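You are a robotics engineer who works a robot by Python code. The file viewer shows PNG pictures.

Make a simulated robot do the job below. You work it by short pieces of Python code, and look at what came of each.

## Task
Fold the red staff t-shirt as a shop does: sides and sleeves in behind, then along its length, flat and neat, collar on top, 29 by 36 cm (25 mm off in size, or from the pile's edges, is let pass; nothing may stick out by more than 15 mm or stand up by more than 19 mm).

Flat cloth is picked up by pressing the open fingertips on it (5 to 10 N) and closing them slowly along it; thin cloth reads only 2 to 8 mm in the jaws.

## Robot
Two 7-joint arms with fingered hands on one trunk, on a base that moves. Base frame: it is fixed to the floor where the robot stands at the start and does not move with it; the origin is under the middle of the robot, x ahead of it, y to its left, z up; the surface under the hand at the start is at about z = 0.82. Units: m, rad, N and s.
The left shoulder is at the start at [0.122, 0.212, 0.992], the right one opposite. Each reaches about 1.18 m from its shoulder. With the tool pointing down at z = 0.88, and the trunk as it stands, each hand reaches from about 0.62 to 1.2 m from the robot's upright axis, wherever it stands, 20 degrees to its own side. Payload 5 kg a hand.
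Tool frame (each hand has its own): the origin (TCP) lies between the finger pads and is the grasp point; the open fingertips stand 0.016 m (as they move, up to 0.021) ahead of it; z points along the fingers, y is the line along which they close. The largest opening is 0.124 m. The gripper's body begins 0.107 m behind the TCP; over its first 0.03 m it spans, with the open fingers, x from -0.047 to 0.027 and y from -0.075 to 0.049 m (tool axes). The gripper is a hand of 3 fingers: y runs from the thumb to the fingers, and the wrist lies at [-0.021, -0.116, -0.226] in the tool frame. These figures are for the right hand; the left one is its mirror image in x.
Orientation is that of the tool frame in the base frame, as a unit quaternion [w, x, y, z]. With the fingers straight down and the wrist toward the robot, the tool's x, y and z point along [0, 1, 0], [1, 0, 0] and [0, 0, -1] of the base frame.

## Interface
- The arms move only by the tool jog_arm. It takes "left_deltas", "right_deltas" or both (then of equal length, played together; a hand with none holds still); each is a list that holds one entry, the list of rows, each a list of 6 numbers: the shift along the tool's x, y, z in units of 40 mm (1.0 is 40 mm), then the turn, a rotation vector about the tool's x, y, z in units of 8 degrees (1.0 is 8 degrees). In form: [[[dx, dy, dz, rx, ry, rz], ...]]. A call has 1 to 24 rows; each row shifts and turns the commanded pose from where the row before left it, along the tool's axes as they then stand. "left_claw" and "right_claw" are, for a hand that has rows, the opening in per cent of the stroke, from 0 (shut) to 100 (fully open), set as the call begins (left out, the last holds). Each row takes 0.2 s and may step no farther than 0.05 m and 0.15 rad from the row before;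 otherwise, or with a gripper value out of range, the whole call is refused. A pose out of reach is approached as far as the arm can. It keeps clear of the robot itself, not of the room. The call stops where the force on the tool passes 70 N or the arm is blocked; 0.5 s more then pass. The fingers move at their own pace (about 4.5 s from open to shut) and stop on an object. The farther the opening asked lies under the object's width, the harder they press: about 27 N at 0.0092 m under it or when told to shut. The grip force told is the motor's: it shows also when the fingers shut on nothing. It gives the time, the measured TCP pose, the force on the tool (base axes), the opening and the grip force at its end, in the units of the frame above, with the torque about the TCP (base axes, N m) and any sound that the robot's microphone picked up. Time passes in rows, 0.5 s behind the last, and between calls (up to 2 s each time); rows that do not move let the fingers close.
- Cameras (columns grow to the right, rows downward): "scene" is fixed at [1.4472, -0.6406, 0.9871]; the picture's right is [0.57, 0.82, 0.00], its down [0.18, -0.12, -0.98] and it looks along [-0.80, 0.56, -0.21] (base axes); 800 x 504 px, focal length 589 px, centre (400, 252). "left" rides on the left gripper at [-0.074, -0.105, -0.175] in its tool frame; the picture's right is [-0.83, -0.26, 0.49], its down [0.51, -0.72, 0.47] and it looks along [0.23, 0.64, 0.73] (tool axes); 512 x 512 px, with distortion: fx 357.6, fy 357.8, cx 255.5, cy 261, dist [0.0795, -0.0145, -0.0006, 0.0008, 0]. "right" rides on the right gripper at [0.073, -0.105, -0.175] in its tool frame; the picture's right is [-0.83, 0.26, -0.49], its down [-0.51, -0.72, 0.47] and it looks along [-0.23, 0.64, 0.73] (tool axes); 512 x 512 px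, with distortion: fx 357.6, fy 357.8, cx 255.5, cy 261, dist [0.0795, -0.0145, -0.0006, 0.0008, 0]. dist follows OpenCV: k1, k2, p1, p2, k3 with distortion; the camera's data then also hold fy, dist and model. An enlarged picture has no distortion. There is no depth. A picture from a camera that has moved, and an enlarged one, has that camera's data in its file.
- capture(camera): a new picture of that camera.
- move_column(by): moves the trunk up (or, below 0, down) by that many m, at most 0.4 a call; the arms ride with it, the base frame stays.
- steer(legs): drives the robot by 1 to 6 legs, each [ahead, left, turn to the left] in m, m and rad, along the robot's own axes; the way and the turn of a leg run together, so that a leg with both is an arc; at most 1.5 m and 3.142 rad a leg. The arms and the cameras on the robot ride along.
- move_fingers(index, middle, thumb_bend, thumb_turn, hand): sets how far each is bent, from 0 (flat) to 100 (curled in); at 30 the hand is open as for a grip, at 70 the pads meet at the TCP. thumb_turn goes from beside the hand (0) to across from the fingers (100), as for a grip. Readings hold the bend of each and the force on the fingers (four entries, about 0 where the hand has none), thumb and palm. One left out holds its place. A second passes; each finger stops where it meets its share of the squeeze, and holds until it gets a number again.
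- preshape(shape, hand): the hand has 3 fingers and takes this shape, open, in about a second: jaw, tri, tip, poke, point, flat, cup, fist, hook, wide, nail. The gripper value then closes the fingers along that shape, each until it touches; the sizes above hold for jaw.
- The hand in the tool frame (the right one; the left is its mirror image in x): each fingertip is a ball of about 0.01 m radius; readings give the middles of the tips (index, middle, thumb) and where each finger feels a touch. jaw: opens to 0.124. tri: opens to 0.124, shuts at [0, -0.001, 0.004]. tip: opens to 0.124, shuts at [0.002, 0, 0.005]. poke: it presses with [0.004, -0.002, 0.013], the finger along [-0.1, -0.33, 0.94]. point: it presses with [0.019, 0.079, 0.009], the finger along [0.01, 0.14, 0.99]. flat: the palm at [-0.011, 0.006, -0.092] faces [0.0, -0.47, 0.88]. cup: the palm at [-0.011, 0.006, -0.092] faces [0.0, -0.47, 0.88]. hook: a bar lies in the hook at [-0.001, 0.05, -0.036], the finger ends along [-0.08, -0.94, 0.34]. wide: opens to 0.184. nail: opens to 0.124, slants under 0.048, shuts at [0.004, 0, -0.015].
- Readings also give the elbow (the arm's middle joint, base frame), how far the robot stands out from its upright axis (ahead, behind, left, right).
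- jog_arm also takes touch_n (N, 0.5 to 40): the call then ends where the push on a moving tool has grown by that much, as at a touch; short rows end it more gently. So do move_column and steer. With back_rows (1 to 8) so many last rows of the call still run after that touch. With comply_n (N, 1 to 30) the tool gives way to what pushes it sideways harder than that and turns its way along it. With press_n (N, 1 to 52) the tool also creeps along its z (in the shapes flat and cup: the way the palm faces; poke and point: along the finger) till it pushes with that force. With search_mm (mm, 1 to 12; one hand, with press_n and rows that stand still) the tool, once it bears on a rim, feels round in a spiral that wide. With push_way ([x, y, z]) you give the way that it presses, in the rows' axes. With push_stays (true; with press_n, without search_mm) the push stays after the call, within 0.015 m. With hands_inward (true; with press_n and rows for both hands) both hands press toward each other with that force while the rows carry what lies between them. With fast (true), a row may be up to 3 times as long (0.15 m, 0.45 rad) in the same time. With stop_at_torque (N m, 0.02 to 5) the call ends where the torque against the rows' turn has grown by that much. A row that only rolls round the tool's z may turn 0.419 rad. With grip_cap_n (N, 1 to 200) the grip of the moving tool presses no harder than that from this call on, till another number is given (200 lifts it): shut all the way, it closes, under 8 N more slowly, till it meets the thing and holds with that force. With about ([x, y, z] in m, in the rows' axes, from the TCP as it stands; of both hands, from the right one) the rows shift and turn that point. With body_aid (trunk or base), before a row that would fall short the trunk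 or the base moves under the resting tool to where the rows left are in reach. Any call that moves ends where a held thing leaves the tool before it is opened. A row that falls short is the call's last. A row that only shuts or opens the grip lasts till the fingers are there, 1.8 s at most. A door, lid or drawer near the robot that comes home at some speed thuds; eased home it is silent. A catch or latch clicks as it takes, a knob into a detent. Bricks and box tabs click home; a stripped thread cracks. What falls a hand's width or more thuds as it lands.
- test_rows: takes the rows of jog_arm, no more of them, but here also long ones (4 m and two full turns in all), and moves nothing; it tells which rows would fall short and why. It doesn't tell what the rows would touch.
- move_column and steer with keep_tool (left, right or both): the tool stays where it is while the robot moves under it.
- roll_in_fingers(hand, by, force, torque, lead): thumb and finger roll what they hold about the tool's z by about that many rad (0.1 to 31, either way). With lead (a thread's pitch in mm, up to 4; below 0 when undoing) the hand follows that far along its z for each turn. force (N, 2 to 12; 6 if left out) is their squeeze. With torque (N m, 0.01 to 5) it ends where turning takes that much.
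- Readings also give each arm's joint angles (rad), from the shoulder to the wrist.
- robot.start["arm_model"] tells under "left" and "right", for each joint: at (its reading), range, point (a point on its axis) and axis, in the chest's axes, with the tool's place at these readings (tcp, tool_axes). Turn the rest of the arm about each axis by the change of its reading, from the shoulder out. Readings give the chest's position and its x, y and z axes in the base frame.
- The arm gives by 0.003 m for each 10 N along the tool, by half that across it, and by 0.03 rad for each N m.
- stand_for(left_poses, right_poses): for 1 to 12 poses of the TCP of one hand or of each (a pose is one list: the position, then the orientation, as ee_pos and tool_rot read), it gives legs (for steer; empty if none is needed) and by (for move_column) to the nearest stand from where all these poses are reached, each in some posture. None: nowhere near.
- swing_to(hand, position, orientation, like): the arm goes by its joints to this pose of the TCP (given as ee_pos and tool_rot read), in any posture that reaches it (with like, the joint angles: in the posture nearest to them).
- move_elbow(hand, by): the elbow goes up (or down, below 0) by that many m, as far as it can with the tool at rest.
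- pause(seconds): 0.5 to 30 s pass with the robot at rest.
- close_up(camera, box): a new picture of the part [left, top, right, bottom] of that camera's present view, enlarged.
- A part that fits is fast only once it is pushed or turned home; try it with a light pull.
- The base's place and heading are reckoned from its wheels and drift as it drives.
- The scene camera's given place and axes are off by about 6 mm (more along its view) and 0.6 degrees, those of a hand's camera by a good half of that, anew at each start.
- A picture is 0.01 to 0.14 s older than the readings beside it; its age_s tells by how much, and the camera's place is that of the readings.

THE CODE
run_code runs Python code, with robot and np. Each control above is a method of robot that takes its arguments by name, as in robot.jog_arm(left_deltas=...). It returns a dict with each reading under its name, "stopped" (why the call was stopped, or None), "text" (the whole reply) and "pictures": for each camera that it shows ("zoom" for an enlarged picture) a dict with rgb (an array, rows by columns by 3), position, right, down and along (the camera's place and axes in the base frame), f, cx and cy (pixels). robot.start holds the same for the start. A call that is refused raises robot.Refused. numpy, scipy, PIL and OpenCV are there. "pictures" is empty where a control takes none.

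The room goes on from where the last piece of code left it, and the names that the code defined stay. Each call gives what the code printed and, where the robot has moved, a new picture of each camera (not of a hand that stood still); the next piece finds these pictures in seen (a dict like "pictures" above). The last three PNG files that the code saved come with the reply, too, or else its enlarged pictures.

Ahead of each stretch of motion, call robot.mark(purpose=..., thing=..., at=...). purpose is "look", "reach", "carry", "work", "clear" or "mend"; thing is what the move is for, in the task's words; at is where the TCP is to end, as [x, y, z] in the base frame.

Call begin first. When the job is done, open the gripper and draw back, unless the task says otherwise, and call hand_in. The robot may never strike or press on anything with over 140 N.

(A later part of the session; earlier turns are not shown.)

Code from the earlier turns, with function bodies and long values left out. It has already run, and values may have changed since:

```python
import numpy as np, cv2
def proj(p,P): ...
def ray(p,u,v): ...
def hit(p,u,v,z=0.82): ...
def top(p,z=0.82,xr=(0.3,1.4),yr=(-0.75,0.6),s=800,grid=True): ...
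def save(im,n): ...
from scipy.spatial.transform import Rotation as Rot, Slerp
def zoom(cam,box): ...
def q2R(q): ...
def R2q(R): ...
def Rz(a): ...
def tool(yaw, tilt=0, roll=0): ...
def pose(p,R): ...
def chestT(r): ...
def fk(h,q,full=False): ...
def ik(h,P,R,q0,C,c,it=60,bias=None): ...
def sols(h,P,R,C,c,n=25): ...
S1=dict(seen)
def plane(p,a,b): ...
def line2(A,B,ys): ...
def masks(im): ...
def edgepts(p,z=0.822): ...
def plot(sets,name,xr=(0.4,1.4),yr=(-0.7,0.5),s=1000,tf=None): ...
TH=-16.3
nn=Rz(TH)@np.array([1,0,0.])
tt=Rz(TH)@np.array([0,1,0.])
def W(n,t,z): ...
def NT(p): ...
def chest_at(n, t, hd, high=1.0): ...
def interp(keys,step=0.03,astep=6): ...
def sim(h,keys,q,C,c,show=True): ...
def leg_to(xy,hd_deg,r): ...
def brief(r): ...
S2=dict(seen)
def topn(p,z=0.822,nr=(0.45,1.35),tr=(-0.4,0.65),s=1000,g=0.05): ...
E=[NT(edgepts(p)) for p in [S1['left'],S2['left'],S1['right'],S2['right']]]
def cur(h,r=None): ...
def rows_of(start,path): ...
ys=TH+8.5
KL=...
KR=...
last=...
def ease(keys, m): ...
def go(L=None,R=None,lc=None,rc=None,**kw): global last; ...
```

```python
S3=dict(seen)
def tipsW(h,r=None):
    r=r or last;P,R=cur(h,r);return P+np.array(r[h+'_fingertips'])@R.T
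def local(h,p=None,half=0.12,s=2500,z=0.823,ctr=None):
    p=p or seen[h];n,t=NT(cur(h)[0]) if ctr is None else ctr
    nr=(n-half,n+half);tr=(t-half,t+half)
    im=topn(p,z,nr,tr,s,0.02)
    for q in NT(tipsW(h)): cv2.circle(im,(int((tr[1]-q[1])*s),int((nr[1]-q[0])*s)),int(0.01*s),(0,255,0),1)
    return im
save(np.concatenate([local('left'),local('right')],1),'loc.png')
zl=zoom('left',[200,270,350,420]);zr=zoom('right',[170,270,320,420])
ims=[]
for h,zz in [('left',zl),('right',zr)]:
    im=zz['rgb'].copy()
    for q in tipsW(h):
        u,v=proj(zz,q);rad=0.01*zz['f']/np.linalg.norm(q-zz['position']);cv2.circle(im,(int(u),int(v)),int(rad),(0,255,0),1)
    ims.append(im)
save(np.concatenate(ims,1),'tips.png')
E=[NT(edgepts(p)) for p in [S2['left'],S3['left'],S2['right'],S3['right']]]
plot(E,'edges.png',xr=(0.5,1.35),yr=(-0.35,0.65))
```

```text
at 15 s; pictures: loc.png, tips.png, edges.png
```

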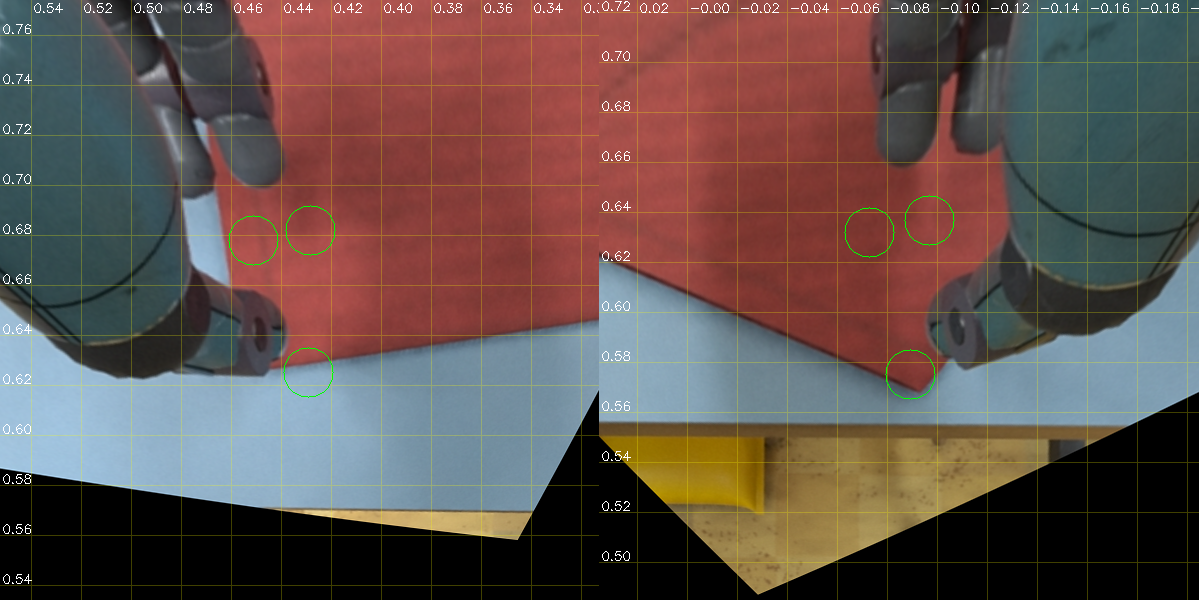

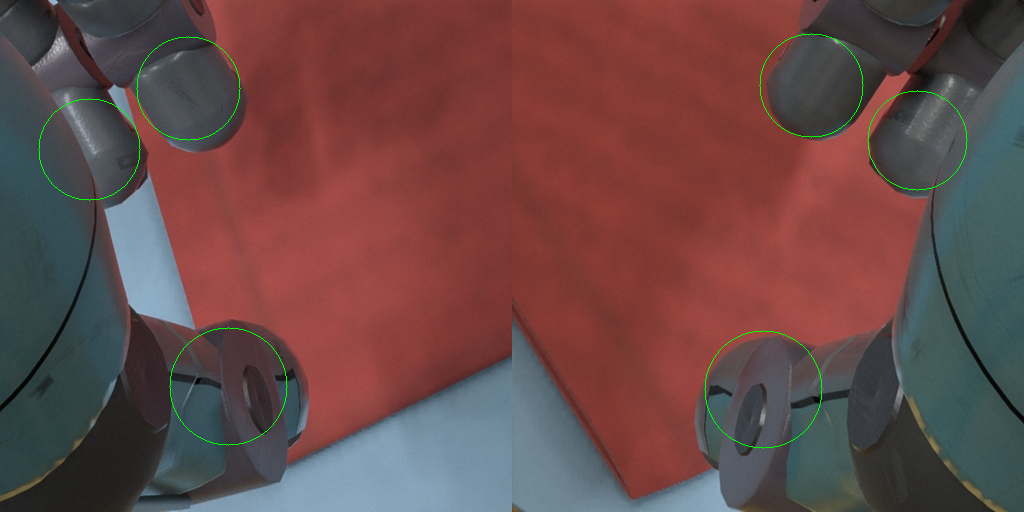

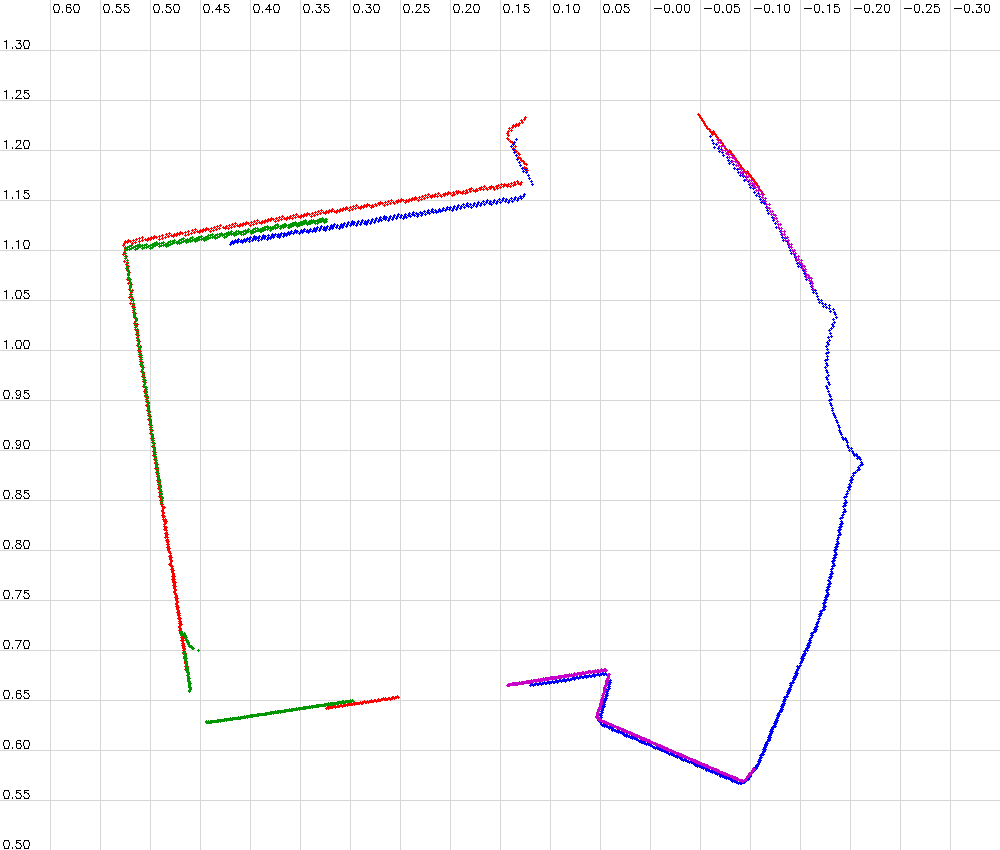

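```python
robot.mark(purpose='reach',thing='near hem corner and sleeve of the red staff t-shirt',at=list(W(0.670,0.432,0.838)))
go(ease([cur('left'),(W(0.670,0.432,0.846),tool(ys,2))],4),ease([cur('right'),(W(0.616,-0.084,0.846),tool(ys,1.5))],4))
brief(last)
def still(m): return [[[0,0,0,0,0,0]]*m]
last=robot.jog_arm(left_deltas=still(6),right_deltas=still(6),press_n=7)
print(last['text'])
```

```text
t 16.6 stopped None base [-0.0021, 0.2278, -0.29]
left nt [0.6705 0.4315] z 0.8461 F [-0.2, 0.0, 0.2] w 0.0357 g 0.0 ff [0.1, 0.1, 0.0, 0.0, 0.0, 0.1]
    q [0.963, 0.719, -0.756, 1.876, 0.377, -1.368, 0.937] elbow [0.22 0.73] 0.9961 tips [[-0.0081, 0.027, 0.0048], [0.0151, 0.0263, 0.0049], [0.0008, -0.0292, 0.003]]
right nt [ 0.6161 -0.0843] z 0.846 F [-0.2, 0.1, 0.1] w 0.0395 g 0.1 ff [0.0, 0.0, 0.0, 0.1, 0.0, 0.0]
    q [0.81, 0.944, -0.62, 1.95, 0.66, -1.107, 0.578] elbow [ 0.13 -0.37] 1.0371 tips [[0.0076, 0.0285, 0.005], [-0.0168, 0.0297, 0.0047], [-0.0001, -0.03, 0.0034]]
clock: 18.1
left_ee_pos: [0.7638, 0.2264, 0.841]
left_tool_rot: [0.012, 0.754, 0.657, 0.008]
left_contact_force: [-0.5, -0.3, 8.7]
left_mean force: [-0.21, -0.12, 4.89]
left_wrist_torque: [0.07, 0.25, 0.03]
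left_width: 0.0338
left_gripper_force: 0.1
left_shape: jaw
left_bend: [59.0, 59.0, 59.0, 100.0]
left_finger forces: [0.1, 0.0, 0.0, 0.0, 0.0, 0.0]
left_fingertips: [[-0.0081, 0.027, 0.0048], [0.0151, 0.0269, 0.005], [0.0001, -0.028, 0.0037]]
left_joint angles: [0.958, 0.716, -0.756, 1.868, 0.377, -1.361, 0.935]
left_elbow: [0.4122, 0.6341, 0.994]
right_ee_pos: [0.5676, -0.2536, 0.837]
right_tool_rot: [0.009, 0.754, 0.657, 0.008]
right_contact_force: [-0.4, 0.9, 9.2]
right_mean force: [-0.26, 0.12, 3.4]
right_wrist_torque: [0.02, 0.22, -0.04]
right_width: 0.0395
right_gripper_force: 0.0
right_shape: jaw
right_bend: [57.0, 57.0, 57.0, 100.0]
right_finger forces: [0.0, 0.0, 0.0, 0.0, 0.6, 0.0]
right_fingertips: [[0.0076, 0.0285, 0.005], [-0.0168, 0.0297, 0.0047], [-0.0001, -0.03, 0.0034]]
right_touch: [-, -, [0.0051, -0.0349, 0.0161]]
right_joint angles: [0.803, 0.935, -0.623, 1.934, 0.651, -1.094, 0.574]
right_elbow: [0.0229, -0.3889, 1.0331]
left joints allow a turn about the tool's z of: [3.84, -1.047]
right joints allow a turn about the tool's z of: [1.396, -3.491]
trunk travel left (down, up): [-0.484, 0.079]
robot x, y, heading: [-0.0021, 0.2278, -0.29]
stands out: [0.81, 0.26, 0.6, 0.68]
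chest position: [0.0282, 0.2197, 1.3027]
chest axes: [[0.89, -0.2671, -0.3695], [0.2875, 0.9578, -0.0001], [0.3539, -0.1061, 0.9292]]
at 18 s; pictures: scene, right, left
```

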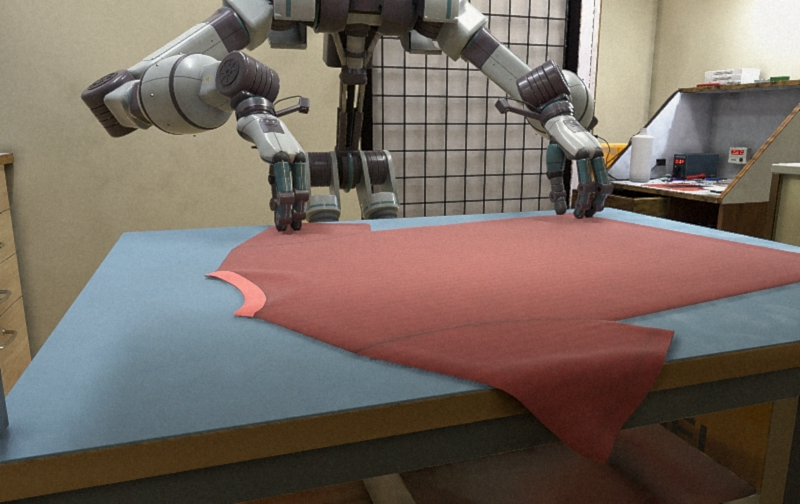

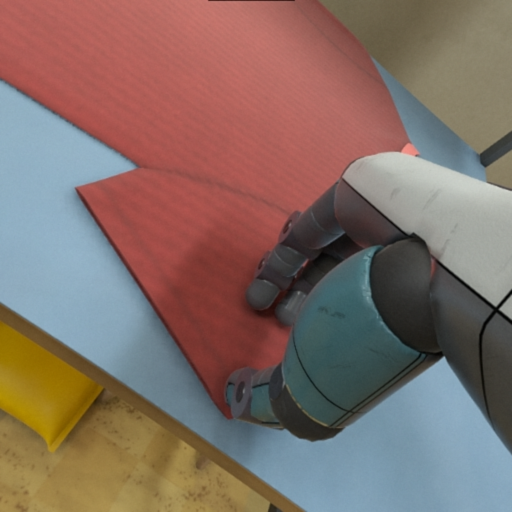

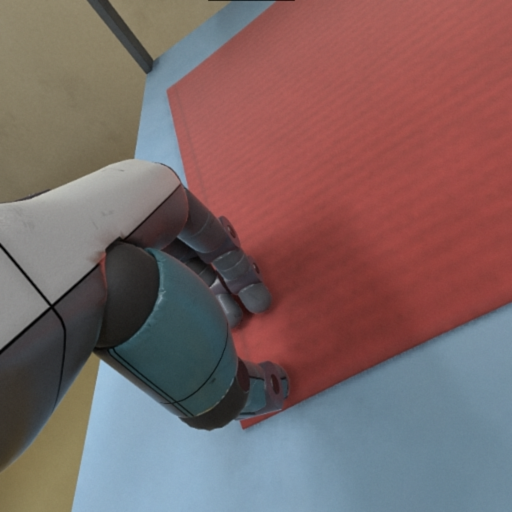

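```python
robot.mark(purpose='work',thing='near hem corner and sleeve of the red staff t-shirt',at=list(W(0.670,0.432,0.838)))
def about_pt(h,pt,R):
    P,Q=cur(h);return (P+Q@pt-R@pt,R)
pt=np.array([0,-0.03,0.016])
Lp=ease([cur('left'),about_pt('left',pt,tool(ys,-1.2))],3);Rp=ease([cur('right'),about_pt('right',pt,tool(ys,-1.2))],3)
go(Lp+Lp[-1:]*2,Rp+Rp[-1:]*2,press_n=8)
def brief(r):
    print('t',r['clock'],'stopped',r['stopped'],'base',r['robot x, y, heading'])
    for h in ['left','right']:
        P=np.array(r[h+'_ee_pos']);R=q2R(r[h+'_tool_rot'])
        print(h,'nt',NT(P).round(4),'z',P[2],'F',r[h+'_contact_force'],'T(tool)',(R.T@r[h+'_wrist_torque']).round(2),'w',r[h+'_width'],'g',r[h+'_gripper_force'],'ff',r[h+'_finger forces'],r.get(h+'_touch'))
        print('    q',r[h+'_joint angles'],'elbow',NT(r[h+'_elbow']).round(2),r[h+'_elbow'][2],'tips',r[h+'_fingertips'])
brief(last)
```

```text
t 20.3 stopped None base [-0.0021, 0.2278, -0.29]
left nt [0.6714 0.4321] z 0.8405 F [-0.6, -0.5, 8.1] T(tool) [-0.16  0.05 -0.02] w 0.035 g 0.1 ff [0.1, 0.0, 0.1, 0.0, 0.1, 0.1] None
    q [0.976, 0.705, -0.756, 1.845, 0.41, -1.388, 0.915] elbow [0.22 0.72] 0.9949 tips [[-0.0088, 0.0258, 0.0051], [0.0157, 0.0255, 0.0051], [-0.0003, -0.0296, 0.0042]]
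right nt [ 0.618  -0.0839] z 0.8368 F [-0.3, -0.2, 8.4] T(tool) [-0.1  -0.01  0.06] w 0.0391 g 0.0 ff [0.0, 0.1, 0.0, 0.1, 0.0, 0.0] None
    q [0.827, 0.925, -0.632, 1.916, 0.679, -1.127, 0.553] elbow [ 0.14 -0.36] 1.0331 tips [[0.0094, 0.0291, 0.0045], [-0.0149, 0.0297, 0.0048], [0.0, -0.0308, 0.0042]]
at 20 s; pictures: scene
```

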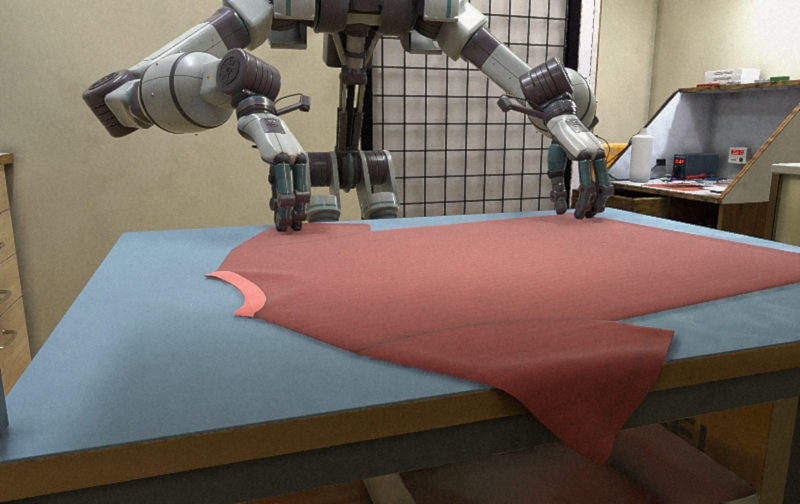

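```python
def closing(h,dy,m,R=None,hold=4):
    P,Q=cur(h);R=Q if R is None else R
    d=Q[:,1].copy();d[2]=0;d/=np.linalg.norm(d)
    sl=Slerp([0,1],Rot.from_matrix([Q,R]))
    path=[(P+d*dy*i/m,sl(min(1,2*i/m)).as_matrix()) for i in range(1,m+1)]
    return path+path[-1:]*hold
robot.mark(purpose='work',thing='pinch near hem corner and sleeve of the red staff t-shirt',at=list(W(0.686,0.434,0.84)))
go(closing('left',0.015,7,tool(ys,-0.3)),closing('right',0.017,7,tool(ys,-0.6)),0,0,press_n=8)
brief(last)
zl=zoom('left',[170,260,350,440]);zr=zoom('right',[160,260,340,440])
```

```text
t 23.1 stopped None base [-0.0021, 0.2278, -0.29]
left nt [0.6855 0.4337] z 0.84 F [-1.4, -2.7, 7.5] T(tool) [ 0.05 -0.02 -0.02] w 0.0 g 27.1 ff [0.0, 0.0, 0.0, 0.0, 0.1, 0.0] None
    q [0.991, 0.691, -0.754, 1.806, 0.415, -1.372, 0.897] elbow [0.23 0.71] 0.996 tips [[-0.0086, 0.0006, 0.0043], [0.015, 0.0017, 0.0031], [0.0017, -0.0072, 0.0028]]
right nt [ 0.6338 -0.0809] z 0.836 F [0.1, 0.5, 6.0] T(tool) [-0.1   0.01 -0.02] w 0.0004 g 27.1 ff [0.1, 0.0, 0.1, 0.0, 0.0, 0.0] None
    q [0.859, 0.895, -0.642, 1.874, 0.684, -1.136, 0.529] elbow [ 0.15 -0.35] 1.0281 tips [[0.0077, 0.0126, 0.0041], [-0.0141, 0.0096, 0.0033], [0.0007, -0.0043, 0.0037]]
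at 23 s; pictures: scene, right, left, 033_zoom.png, 034_zoom.png
```

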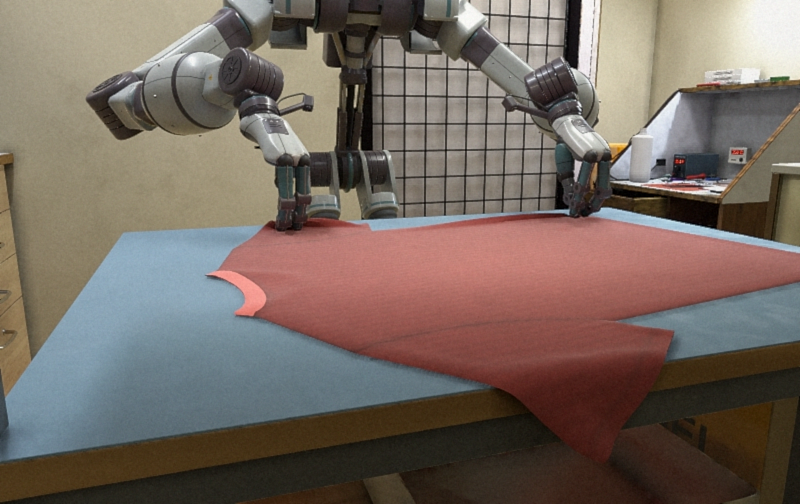

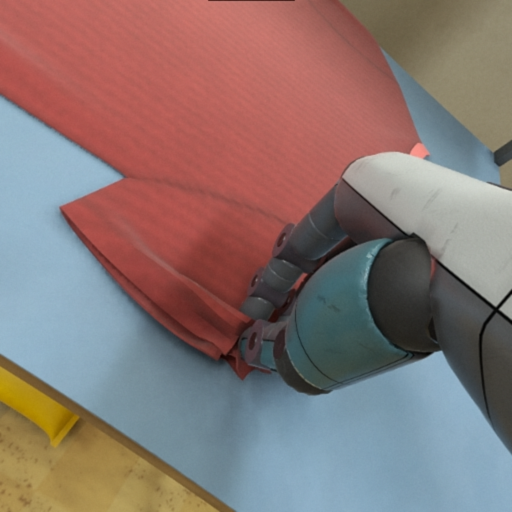

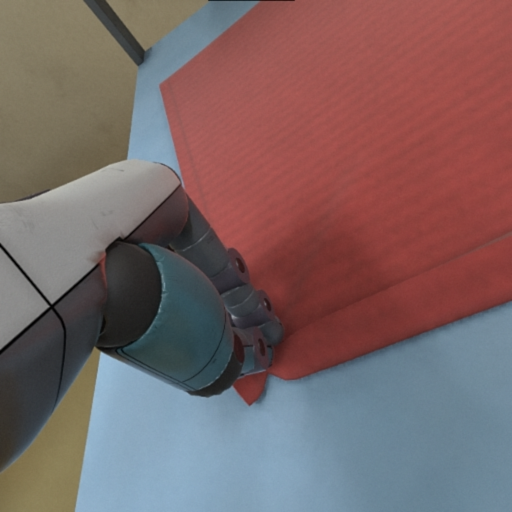

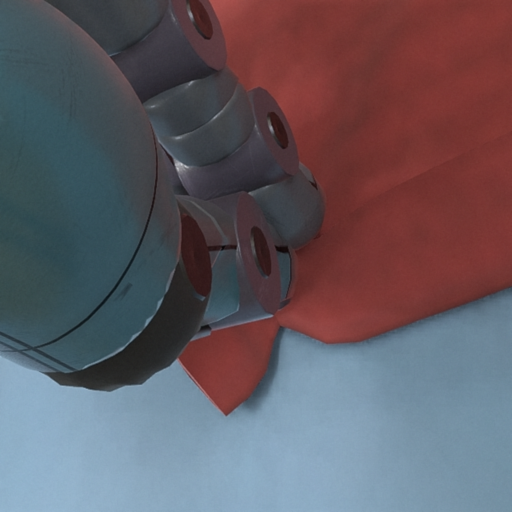

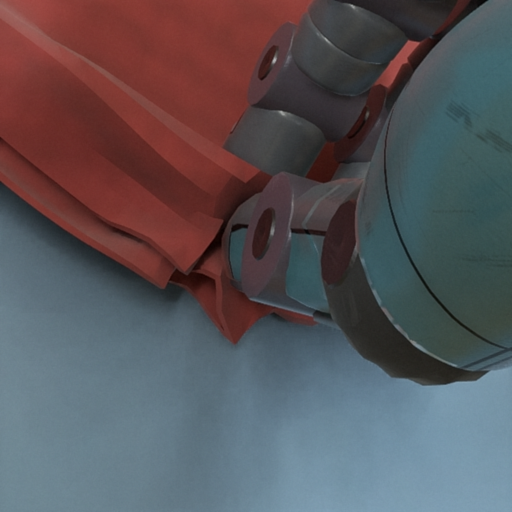

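```python
GL0=cur('left');GR0=cur('right')
robot.mark(purpose='work',thing='draw the red staff t-shirt toward the near edge',at=list(W(0.675,0.434,0.868)))
go(ease([cur('left'),(W(0.684,0.4337,0.852),tool(ys)),(W(0.68,0.433,0.868),tool(ys))],5),ease([cur('right'),(W(0.632,-0.081,0.85),tool(ys)),(W(0.628,-0.082,0.868),tool(ys))],5))
brief(last)
zl=zoom('left',[170,260,350,440]);zr=zoom('right',[160,260,340,440]);zs=zoom('scene',[230,150,630,260])
```

```text
t 24.5 stopped None base [-0.0021, 0.2278, -0.29]
left nt [0.6807 0.4343] z 0.8643 F [-0.1, 0.0, 0.1] T(tool) [-0.02  0.01 -0.01] w 0.0 g 21.3 ff [0.0, 0.0, 0.1, 0.1, 0.0, 0.0] None
    q [1.005, 0.702, -0.737, 1.847, 0.436, -1.422, 0.894] elbow [0.23 0.72] 1.002 tips [[-0.0086, 0.0006, 0.0043], [0.015, 0.0017, 0.0031], [0.0026, -0.0062, 0.0025]]
right nt [ 0.6283 -0.0828] z 0.8637 F [0.4, 0.0, -0.4] T(tool) [-0.06  0.04 -0.01] w 0.0004 g 26.7 ff [0.0, 0.0, 0.0, 0.0, 0.0, 0.0] None
    q [0.871, 0.918, -0.621, 1.922, 0.707, -1.182, 0.548] elbow [ 0.15 -0.36] 1.0379 tips [[0.0077, 0.0143, 0.004], [-0.0141, 0.0096, 0.0033], [0.0007, -0.0043, 0.0037]]
at 26 s; pictures: scene, right, left, 037_zoom.png, 038_zoom.png, 039_zoom.png
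```

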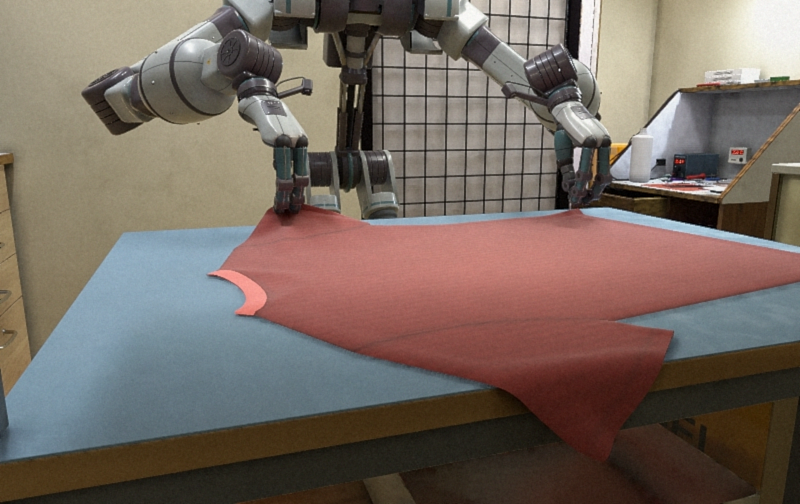

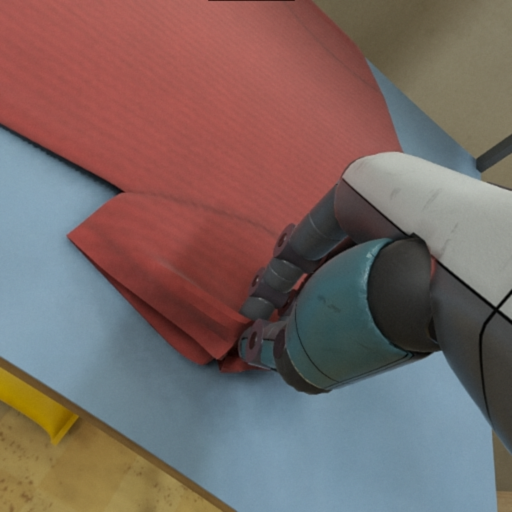

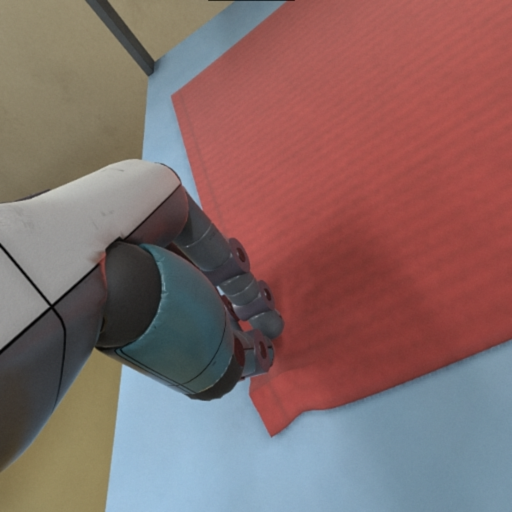

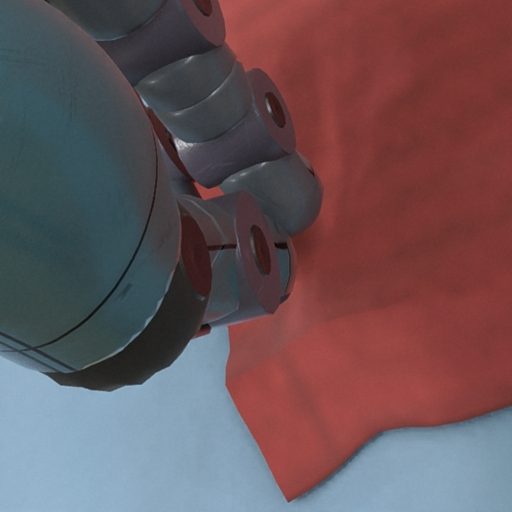

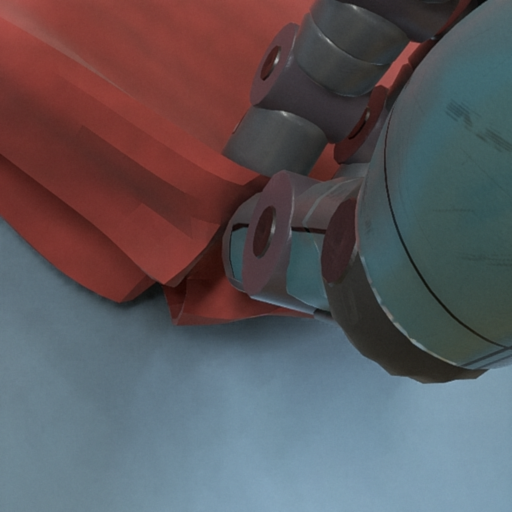

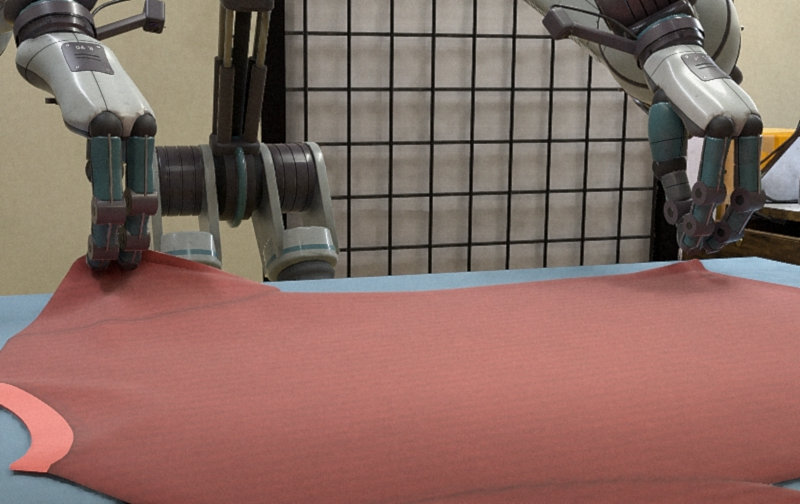

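```python
zs=zoom('scene',[530,170,630,233]);zs2=zoom('scene',[240,180,380,250])
save(np.concatenate([local('left'),local('right')],1),'loc.png');save(zs['rgb'],'a.png');save(zs2['rgb'],'b.png')
```

```text
at 29 s; pictures: loc.png, a.png, b.png
```

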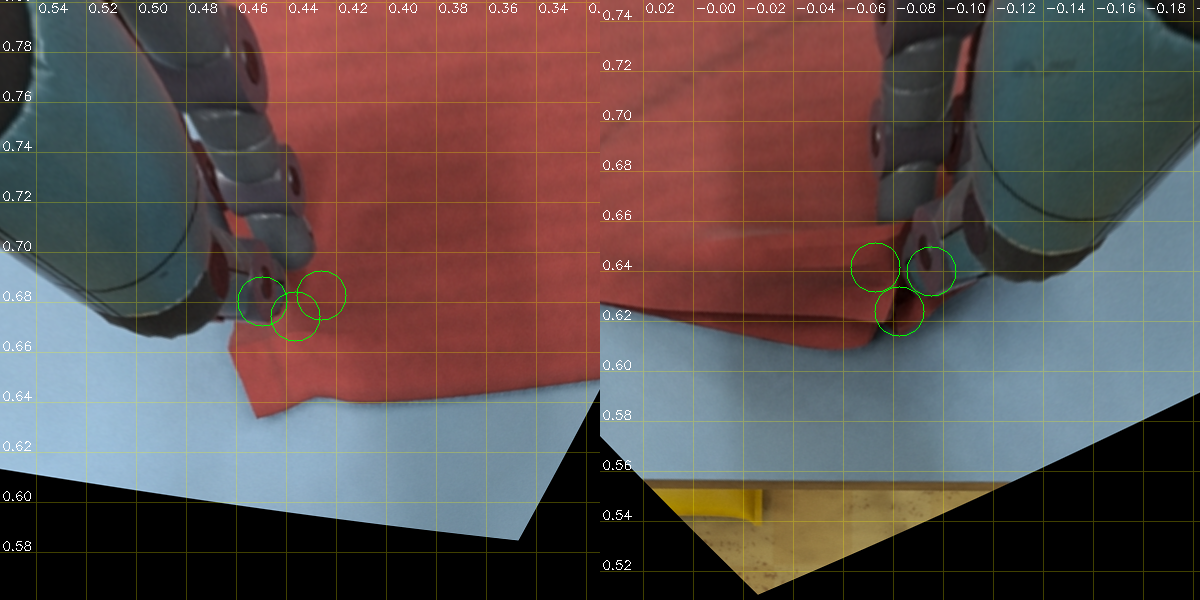

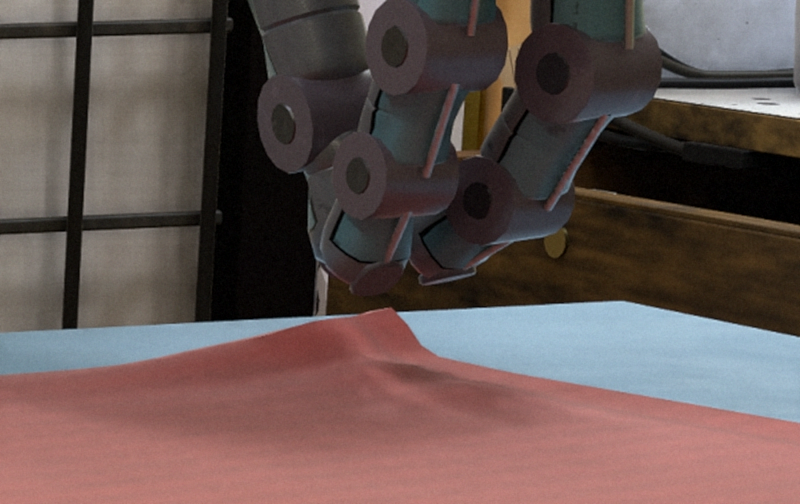

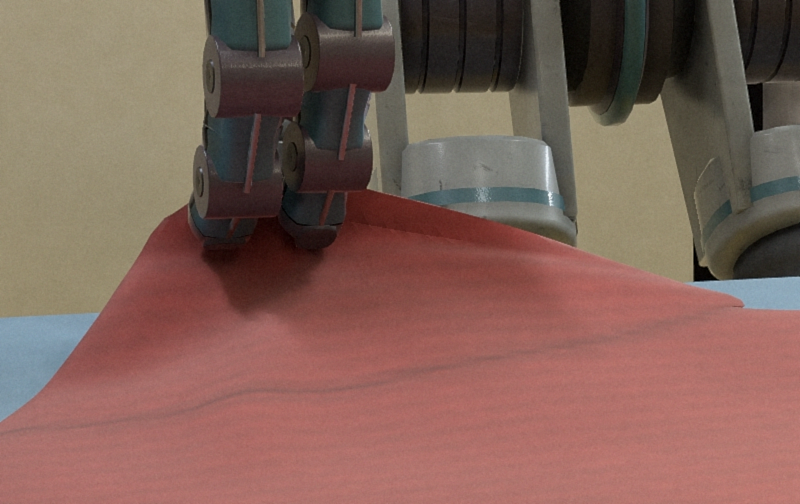

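```python
robot.mark(purpose='mend',thing='near hem corner of the red staff t-shirt',at=list(W(0.678,0.430,0.841)))
P,Q=cur('left')
path=ease([(P,Q),(W(0.678,0.430,0.868),tool(ys,-0.3))],6)+ease([(W(0.678,0.430,0.868),tool(ys,-0.3)),(W(0.678,0.430,0.845),tool(ys,-0.3))],5)
go(L=path,lc=35)
brief(last)
last=robot.jog_arm(left_deltas=still(5),press_n=8)
brief(last)
zl=zoom('left',[170,260,350,440]);zs=zoom('scene',[530,170,630,233])
```

```text
t 32.8 stopped None base [-0.0021, 0.2278, -0.29]
left nt [0.6777 0.4291] z 0.8434 F [-0.1, -0.3, 0.1] T(tool) [-0.01  0.05 -0.03] w 0.0422 g 0.1 ff [0.0, 0.1, 0.1, 0.1, 0.0, 0.0] None
    q [0.977, 0.691, -0.744, 1.838, 0.405, -1.391, 0.906] elbow [0.23 0.71] 0.9921 tips [[-0.009, 0.0306, 0.0048], [0.0166, 0.0316, 0.0051], [0.0002, -0.0339, 0.0043]]
right nt [ 0.6285 -0.0826] z 0.8638 F [0.5, 0.1, -0.4] T(tool) [-0.05  0.03 -0.01] w 0.0 g 26.7 ff [0.0, 0.1, 0.0, 0.0, 0.0, 0.1] None
    q [0.871, 0.918, -0.621, 1.922, 0.707, -1.183, 0.546] elbow [ 0.15 -0.36] 1.0379 tips [[0.0077, 0.0143, 0.004], [-0.0151, 0.0075, 0.0043], [0.0007, -0.0043, 0.0037]]
t 34.3 stopped None base [-0.0021, 0.2278, -0.29]
left nt [0.6786 0.429 ] z 0.8405 F [-1.2, 0.6, 8.5] T(tool) [-0.2   0.03 -0.04] w 0.0422 g 0.0 ff [0.0, 0.0, 0.1, 0.1, 0.0, 0.1] None
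    q [0.97, 0.691, -0.744, 1.836, 0.391, -1.375, 0.909] elbow [0.22 0.71] 0.9909 tips [[-0.0085, 0.0296, 0.0049], [0.0166, 0.0316, 0.0051], [0.0002, -0.0339, 0.0043]]
right nt [ 0.6275 -0.0824] z 0.864 F [0.6, -0.1, -0.2] T(tool) [-0.03  0.03 -0.01] w 0.0 g 27.1 ff [0.1, 0.1, 0.0, 0.1, 0.1, 0.0] None
    q [0.871, 0.916, -0.621, 1.922, 0.707, -1.182, 0.546] elbow [ 0.15 -0.36] 1.0379 tips [[0.0077, 0.0143, 0.004], [-0.0151, 0.0075, 0.0043], [0.0007, -0.0043, 0.0037]]
at 35 s; pictures: scene, left, 045_zoom.png, 046_zoom.png
```

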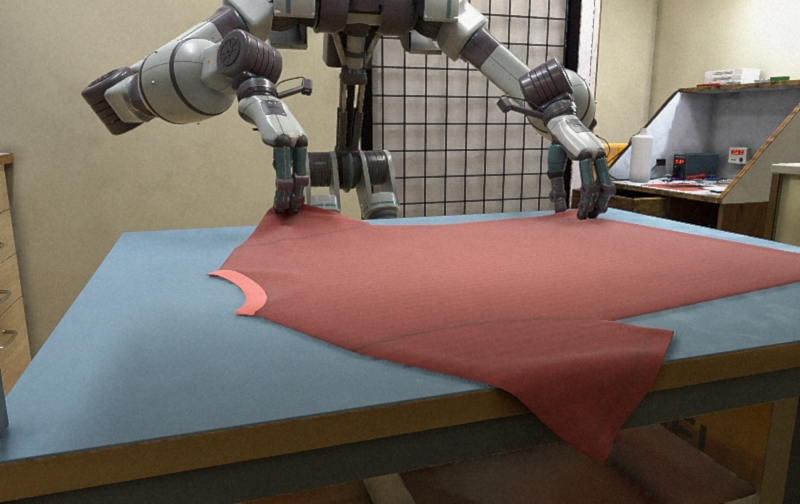

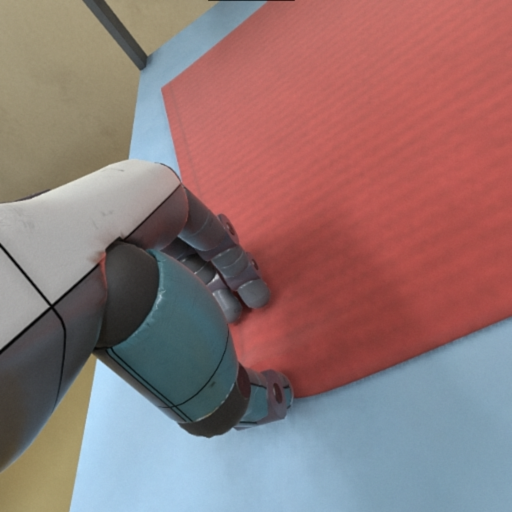

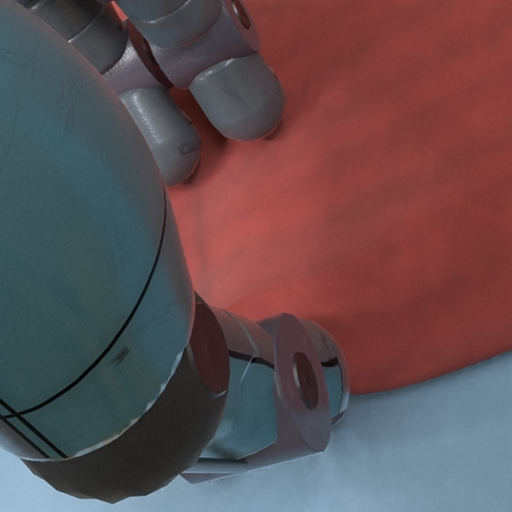

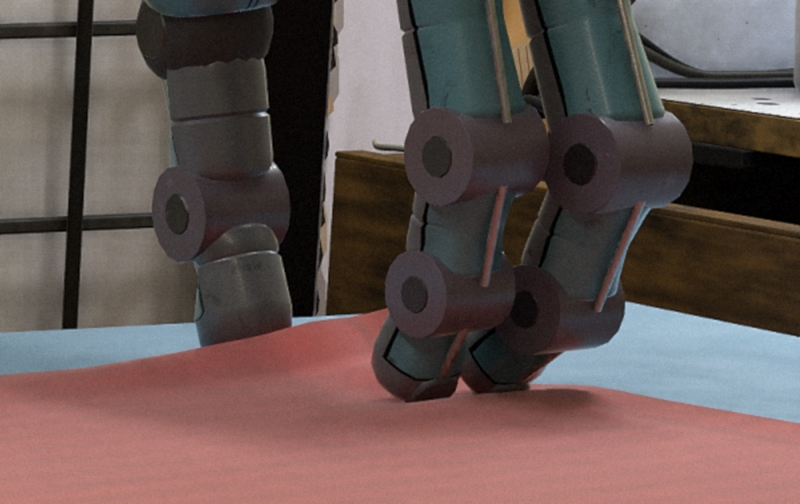

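```python
go(L=closing('left',0.008,5,tool(ys,0.6),hold=1),lc=11,press_n=8)
brief(last)
zl=zoom('left',[170,260,350,440]);zs=zoom('scene',[530,170,630,233])
```

```text
t 38.0 stopped None base [-0.0021, 0.2278, -0.29]
left nt [0.6862 0.4298] z 0.8396 F [0.9, -1.0, 6.5] T(tool) [-0.07 -0.01 -0.03] w 0.0118 g 2.5 ff [0.0, 0.1, 0.0, 0.0, 0.1, 0.0] None
    q [0.981, 0.682, -0.744, 1.813, 0.4, -1.37, 0.897] elbow [0.23 0.71] 0.9908 tips [[-0.0077, 0.0128, 0.0038], [0.0161, 0.0122, 0.0024], [-0.0012, -0.0105, 0.0019]]
right nt [ 0.628  -0.0826] z 0.8642 F [0.1, 0.0, -0.3] T(tool) [-0.06  0.03 -0.01] w 0.0 g 27.2 ff [0.0, 0.1, 0.0, 0.0, 0.1, 0.1] None
    q [0.873, 0.918, -0.621, 1.922, 0.707, -1.183, 0.546] elbow [ 0.15 -0.36] 1.0379 tips [[0.0077, 0.0143, 0.004], [-0.0151, 0.0075, 0.0043], [0.0007, -0.0043, 0.0037]]
at 38 s; pictures: scene, left, 049_zoom.png, 050_zoom.png
```

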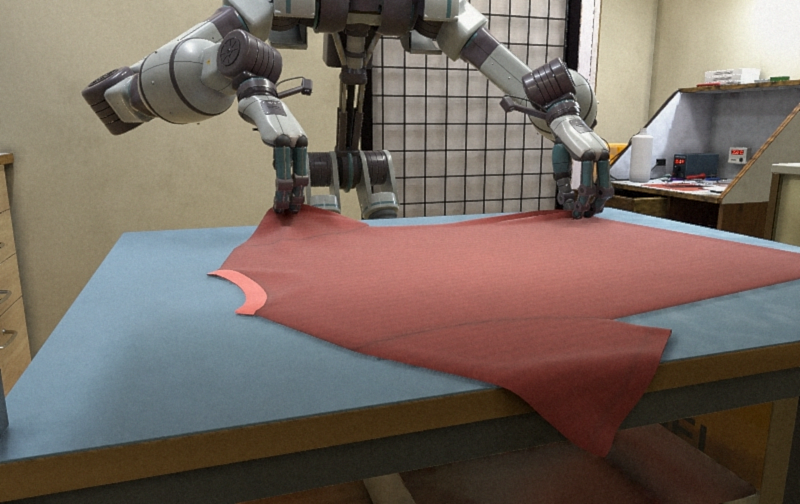

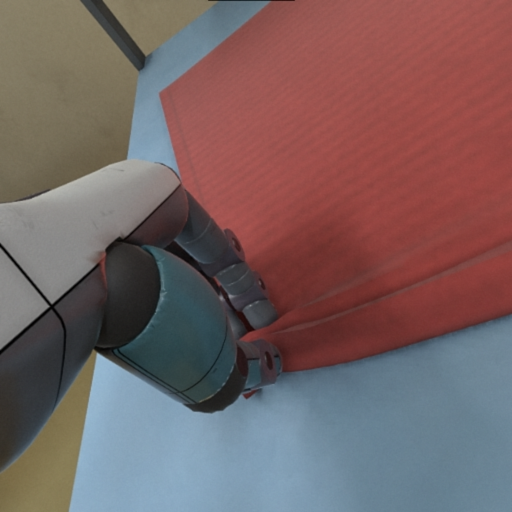

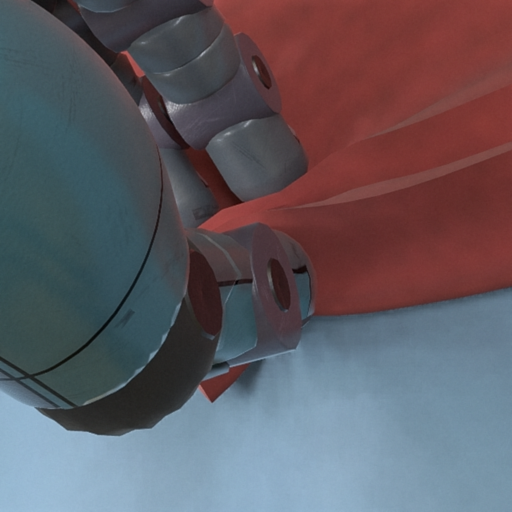

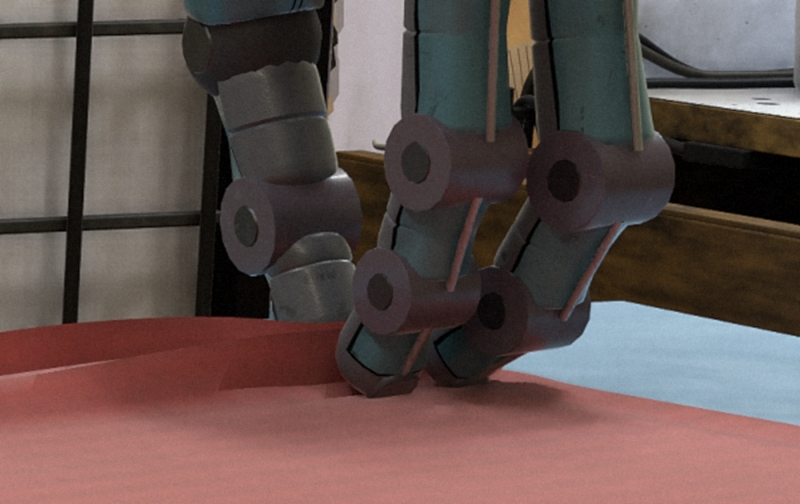

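```python
last=robot.jog_arm(left_deltas=still(4),left_claw=0,press_n=7,grip_cap_n=14)
brief(last)
zl=zoom('left',[170,260,350,440])
GL0=cur('left')
robot.mark(purpose='work',thing='draw the red staff t-shirt toward the near edge',at=list(W(0.68,0.430,0.866)))
go(L=ease([cur('left'),(W(0.685,0.430,0.852),tool(ys)),(W(0.68,0.429,0.866),tool(ys))],5))
brief(last)
zl=zoom('left',[170,260,350,440]);zs=zoom('scene',[530,170,630,233])
```

```text
t 39.7 stopped None base [-0.0021, 0.2278, -0.29]
left nt [0.6865 0.4296] z 0.84 F [1.8, -1.9, 6.5] T(tool) [-0.06 -0.01 -0.03] w 0.0072 g 14.1 ff [0.0, 0.0, 0.1, 0.0, 0.1, 0.1] None
    q [0.981, 0.682, -0.742, 1.813, 0.398, -1.368, 0.897] elbow [0.23 0.71] 0.9911 tips [[-0.0081, 0.0113, 0.0038], [0.0158, 0.0083, 0.0027], [0.0003, -0.0087, 0.0014]]
right nt [ 0.6279 -0.0826] z 0.8641 F [0.3, 0.1, -0.3] T(tool) [-0.05  0.01  0.  ] w 0.0 g 27.1 ff [0.1, 0.0, 0.0, 0.1, 0.0, 0.0] None
    q [0.871, 0.918, -0.621, 1.922, 0.707, -1.183, 0.546] elbow [ 0.15 -0.36] 1.0379 tips [[0.0077, 0.0143, 0.004], [-0.0151, 0.0075, 0.0043], [0.0007, -0.0043, 0.0037]]
t 41.1 stopped None base [-0.0021, 0.2278, -0.29]
left nt [0.6793 0.4292] z 0.8629 F [0.5, -0.7, -0.2] T(tool) [ 0.01  0.02 -0.01] w 0.0072 g 13.8 ff [0.1, 0.0, 0.0, 0.0, 0.0, 0.0] None
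    q [0.998, 0.689, -0.731, 1.85, 0.421, -1.431, 0.892] elbow [0.23 0.71] 0.997 tips [[-0.0081, 0.0113, 0.0038], [0.015, 0.009, 0.0031], [0.0003, -0.0087, 0.0014]]
right nt [ 0.6285 -0.0827] z 0.8639 F [0.2, -0.1, -0.2] T(tool) [-0.02  0.04 -0.02] w 0.0 g 27.0 ff [0.0, 0.0, 0.1, 0.0, 0.1, 0.0] None
    q [0.873, 0.918, -0.621, 1.922, 0.707, -1.183, 0.546] elbow [ 0.15 -0.36] 1.0379 tips [[0.0077, 0.0143, 0.004], [-0.0151, 0.0075, 0.0043], [0.0007, -0.0043, 0.0037]]
at 42 s; pictures: scene, left, 053_zoom.png, 055_zoom.png, 056_zoom.png
```

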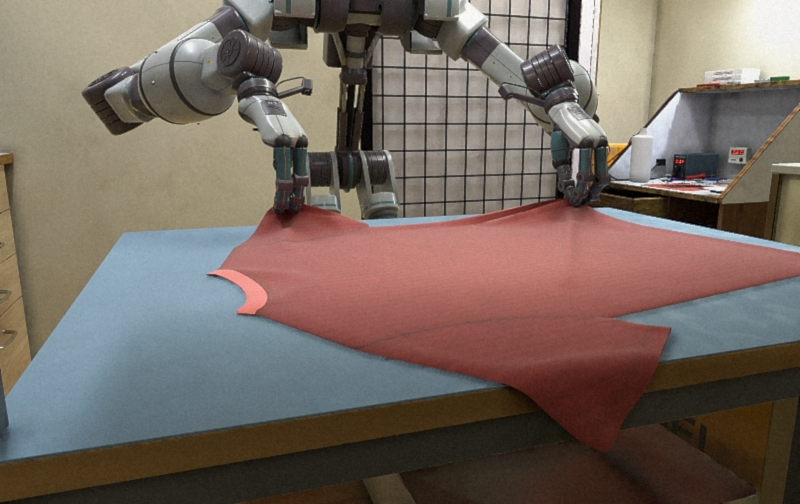

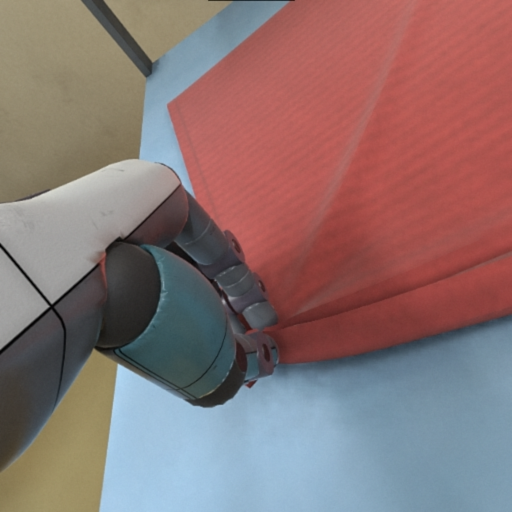

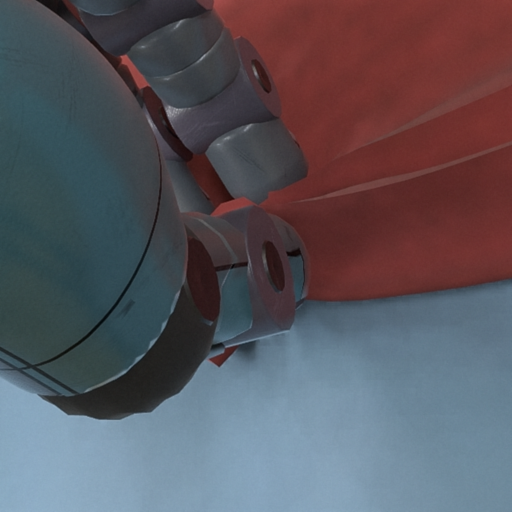

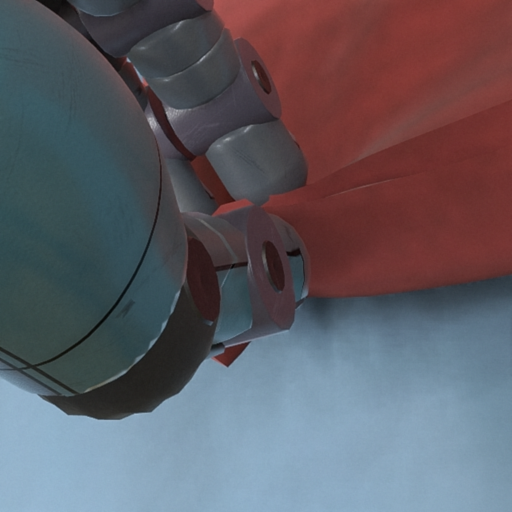

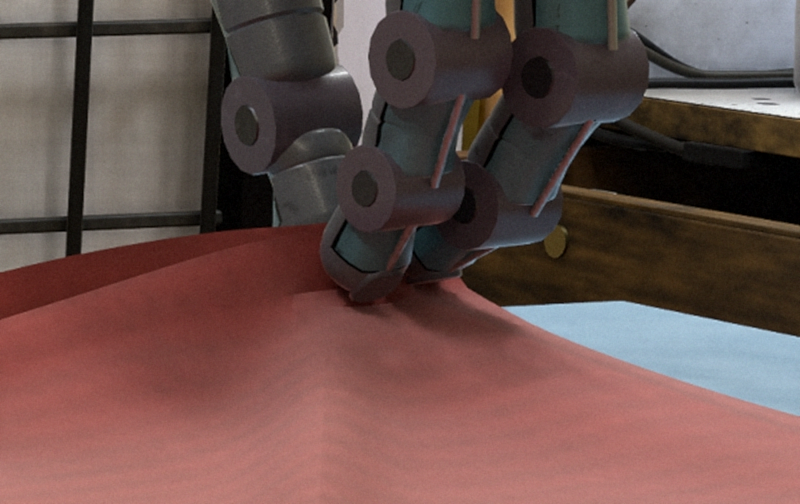

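```python
robot.mark(purpose='work',thing='draw the red staff t-shirt toward the near edge',at=list(W(0.578,0.455,0.86)))
KL=[cur('left'),(W(0.677,0.430,0.862),tool(ys)),(W(0.578,0.455,0.856),tool(TH))]
KR=[cur('right'),(W(0.610,-0.081,0.863),tool(ys)),(W(0.438,-0.046,0.858),tool(TH))]
def both(KL,KR,ms):
    L=[];R=[]
    for i,m in enumerate(ms):
        L+=ease(KL[i:i+2],m);R+=ease(KR[i:i+2],m)
    return L,R
L,R=both(KL,KR,[2,18])
go(L,R);brief(last)
for k in ['left','right']: save(topn(seen[k] if False else last['pictures'][k],nr=(0.4,1.3)),'top_%s.png'%k)
save(topn(last['pictures']['scene'],nr=(0.4,1.3)),'top_scene.png')
```

```text
t 47.3 stopped None base [-0.0021, 0.2278, -0.29]
left nt [0.5779 0.4554] z 0.8555 F [-0.1, -0.6, 0.1] T(tool) [ 0.01  0.06 -0.03] w 0.0072 g 14.1 ff [0.0, 0.0, 0.1, 0.0, 0.1, 0.1] None
    q [0.826, 0.892, -0.693, 2.094, 0.492, -1.323, 0.867] elbow [0.15 0.79] 1.0201 tips [[-0.0081, 0.0113, 0.0038], [0.015, 0.009, 0.0031], [-0.001, -0.0087, 0.0019]]
right nt [ 0.4378 -0.0461] z 0.8571 F [0.7, -0.2, -0.2] T(tool) [ 0.01  0.06 -0.04] w 0.0 g 27.0 ff [0.0, 0.0, 0.0, 0.0, 0.0, 0.0] None
    q [0.494, 1.091, -0.545, 2.389, 0.419, -1.281, 0.997] elbow [ 0.04 -0.41] 1.063 tips [[0.0084, 0.0129, 0.0041], [-0.0151, 0.0075, 0.0043], [0.0007, -0.0043, 0.0037]]
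Traceback (most recent call last):
  File "code24", line 12, in <module>
    for k in ['left','right']: save(topn(seen[k] if False else last['pictures'][k],nr=(0.4,1.3)),'top_%s.png'%k)
                                                               ~~~~~~~~~~~~~~~~^^^
KeyError: 'left'
at 48 s; pictures: scene, right, left
```

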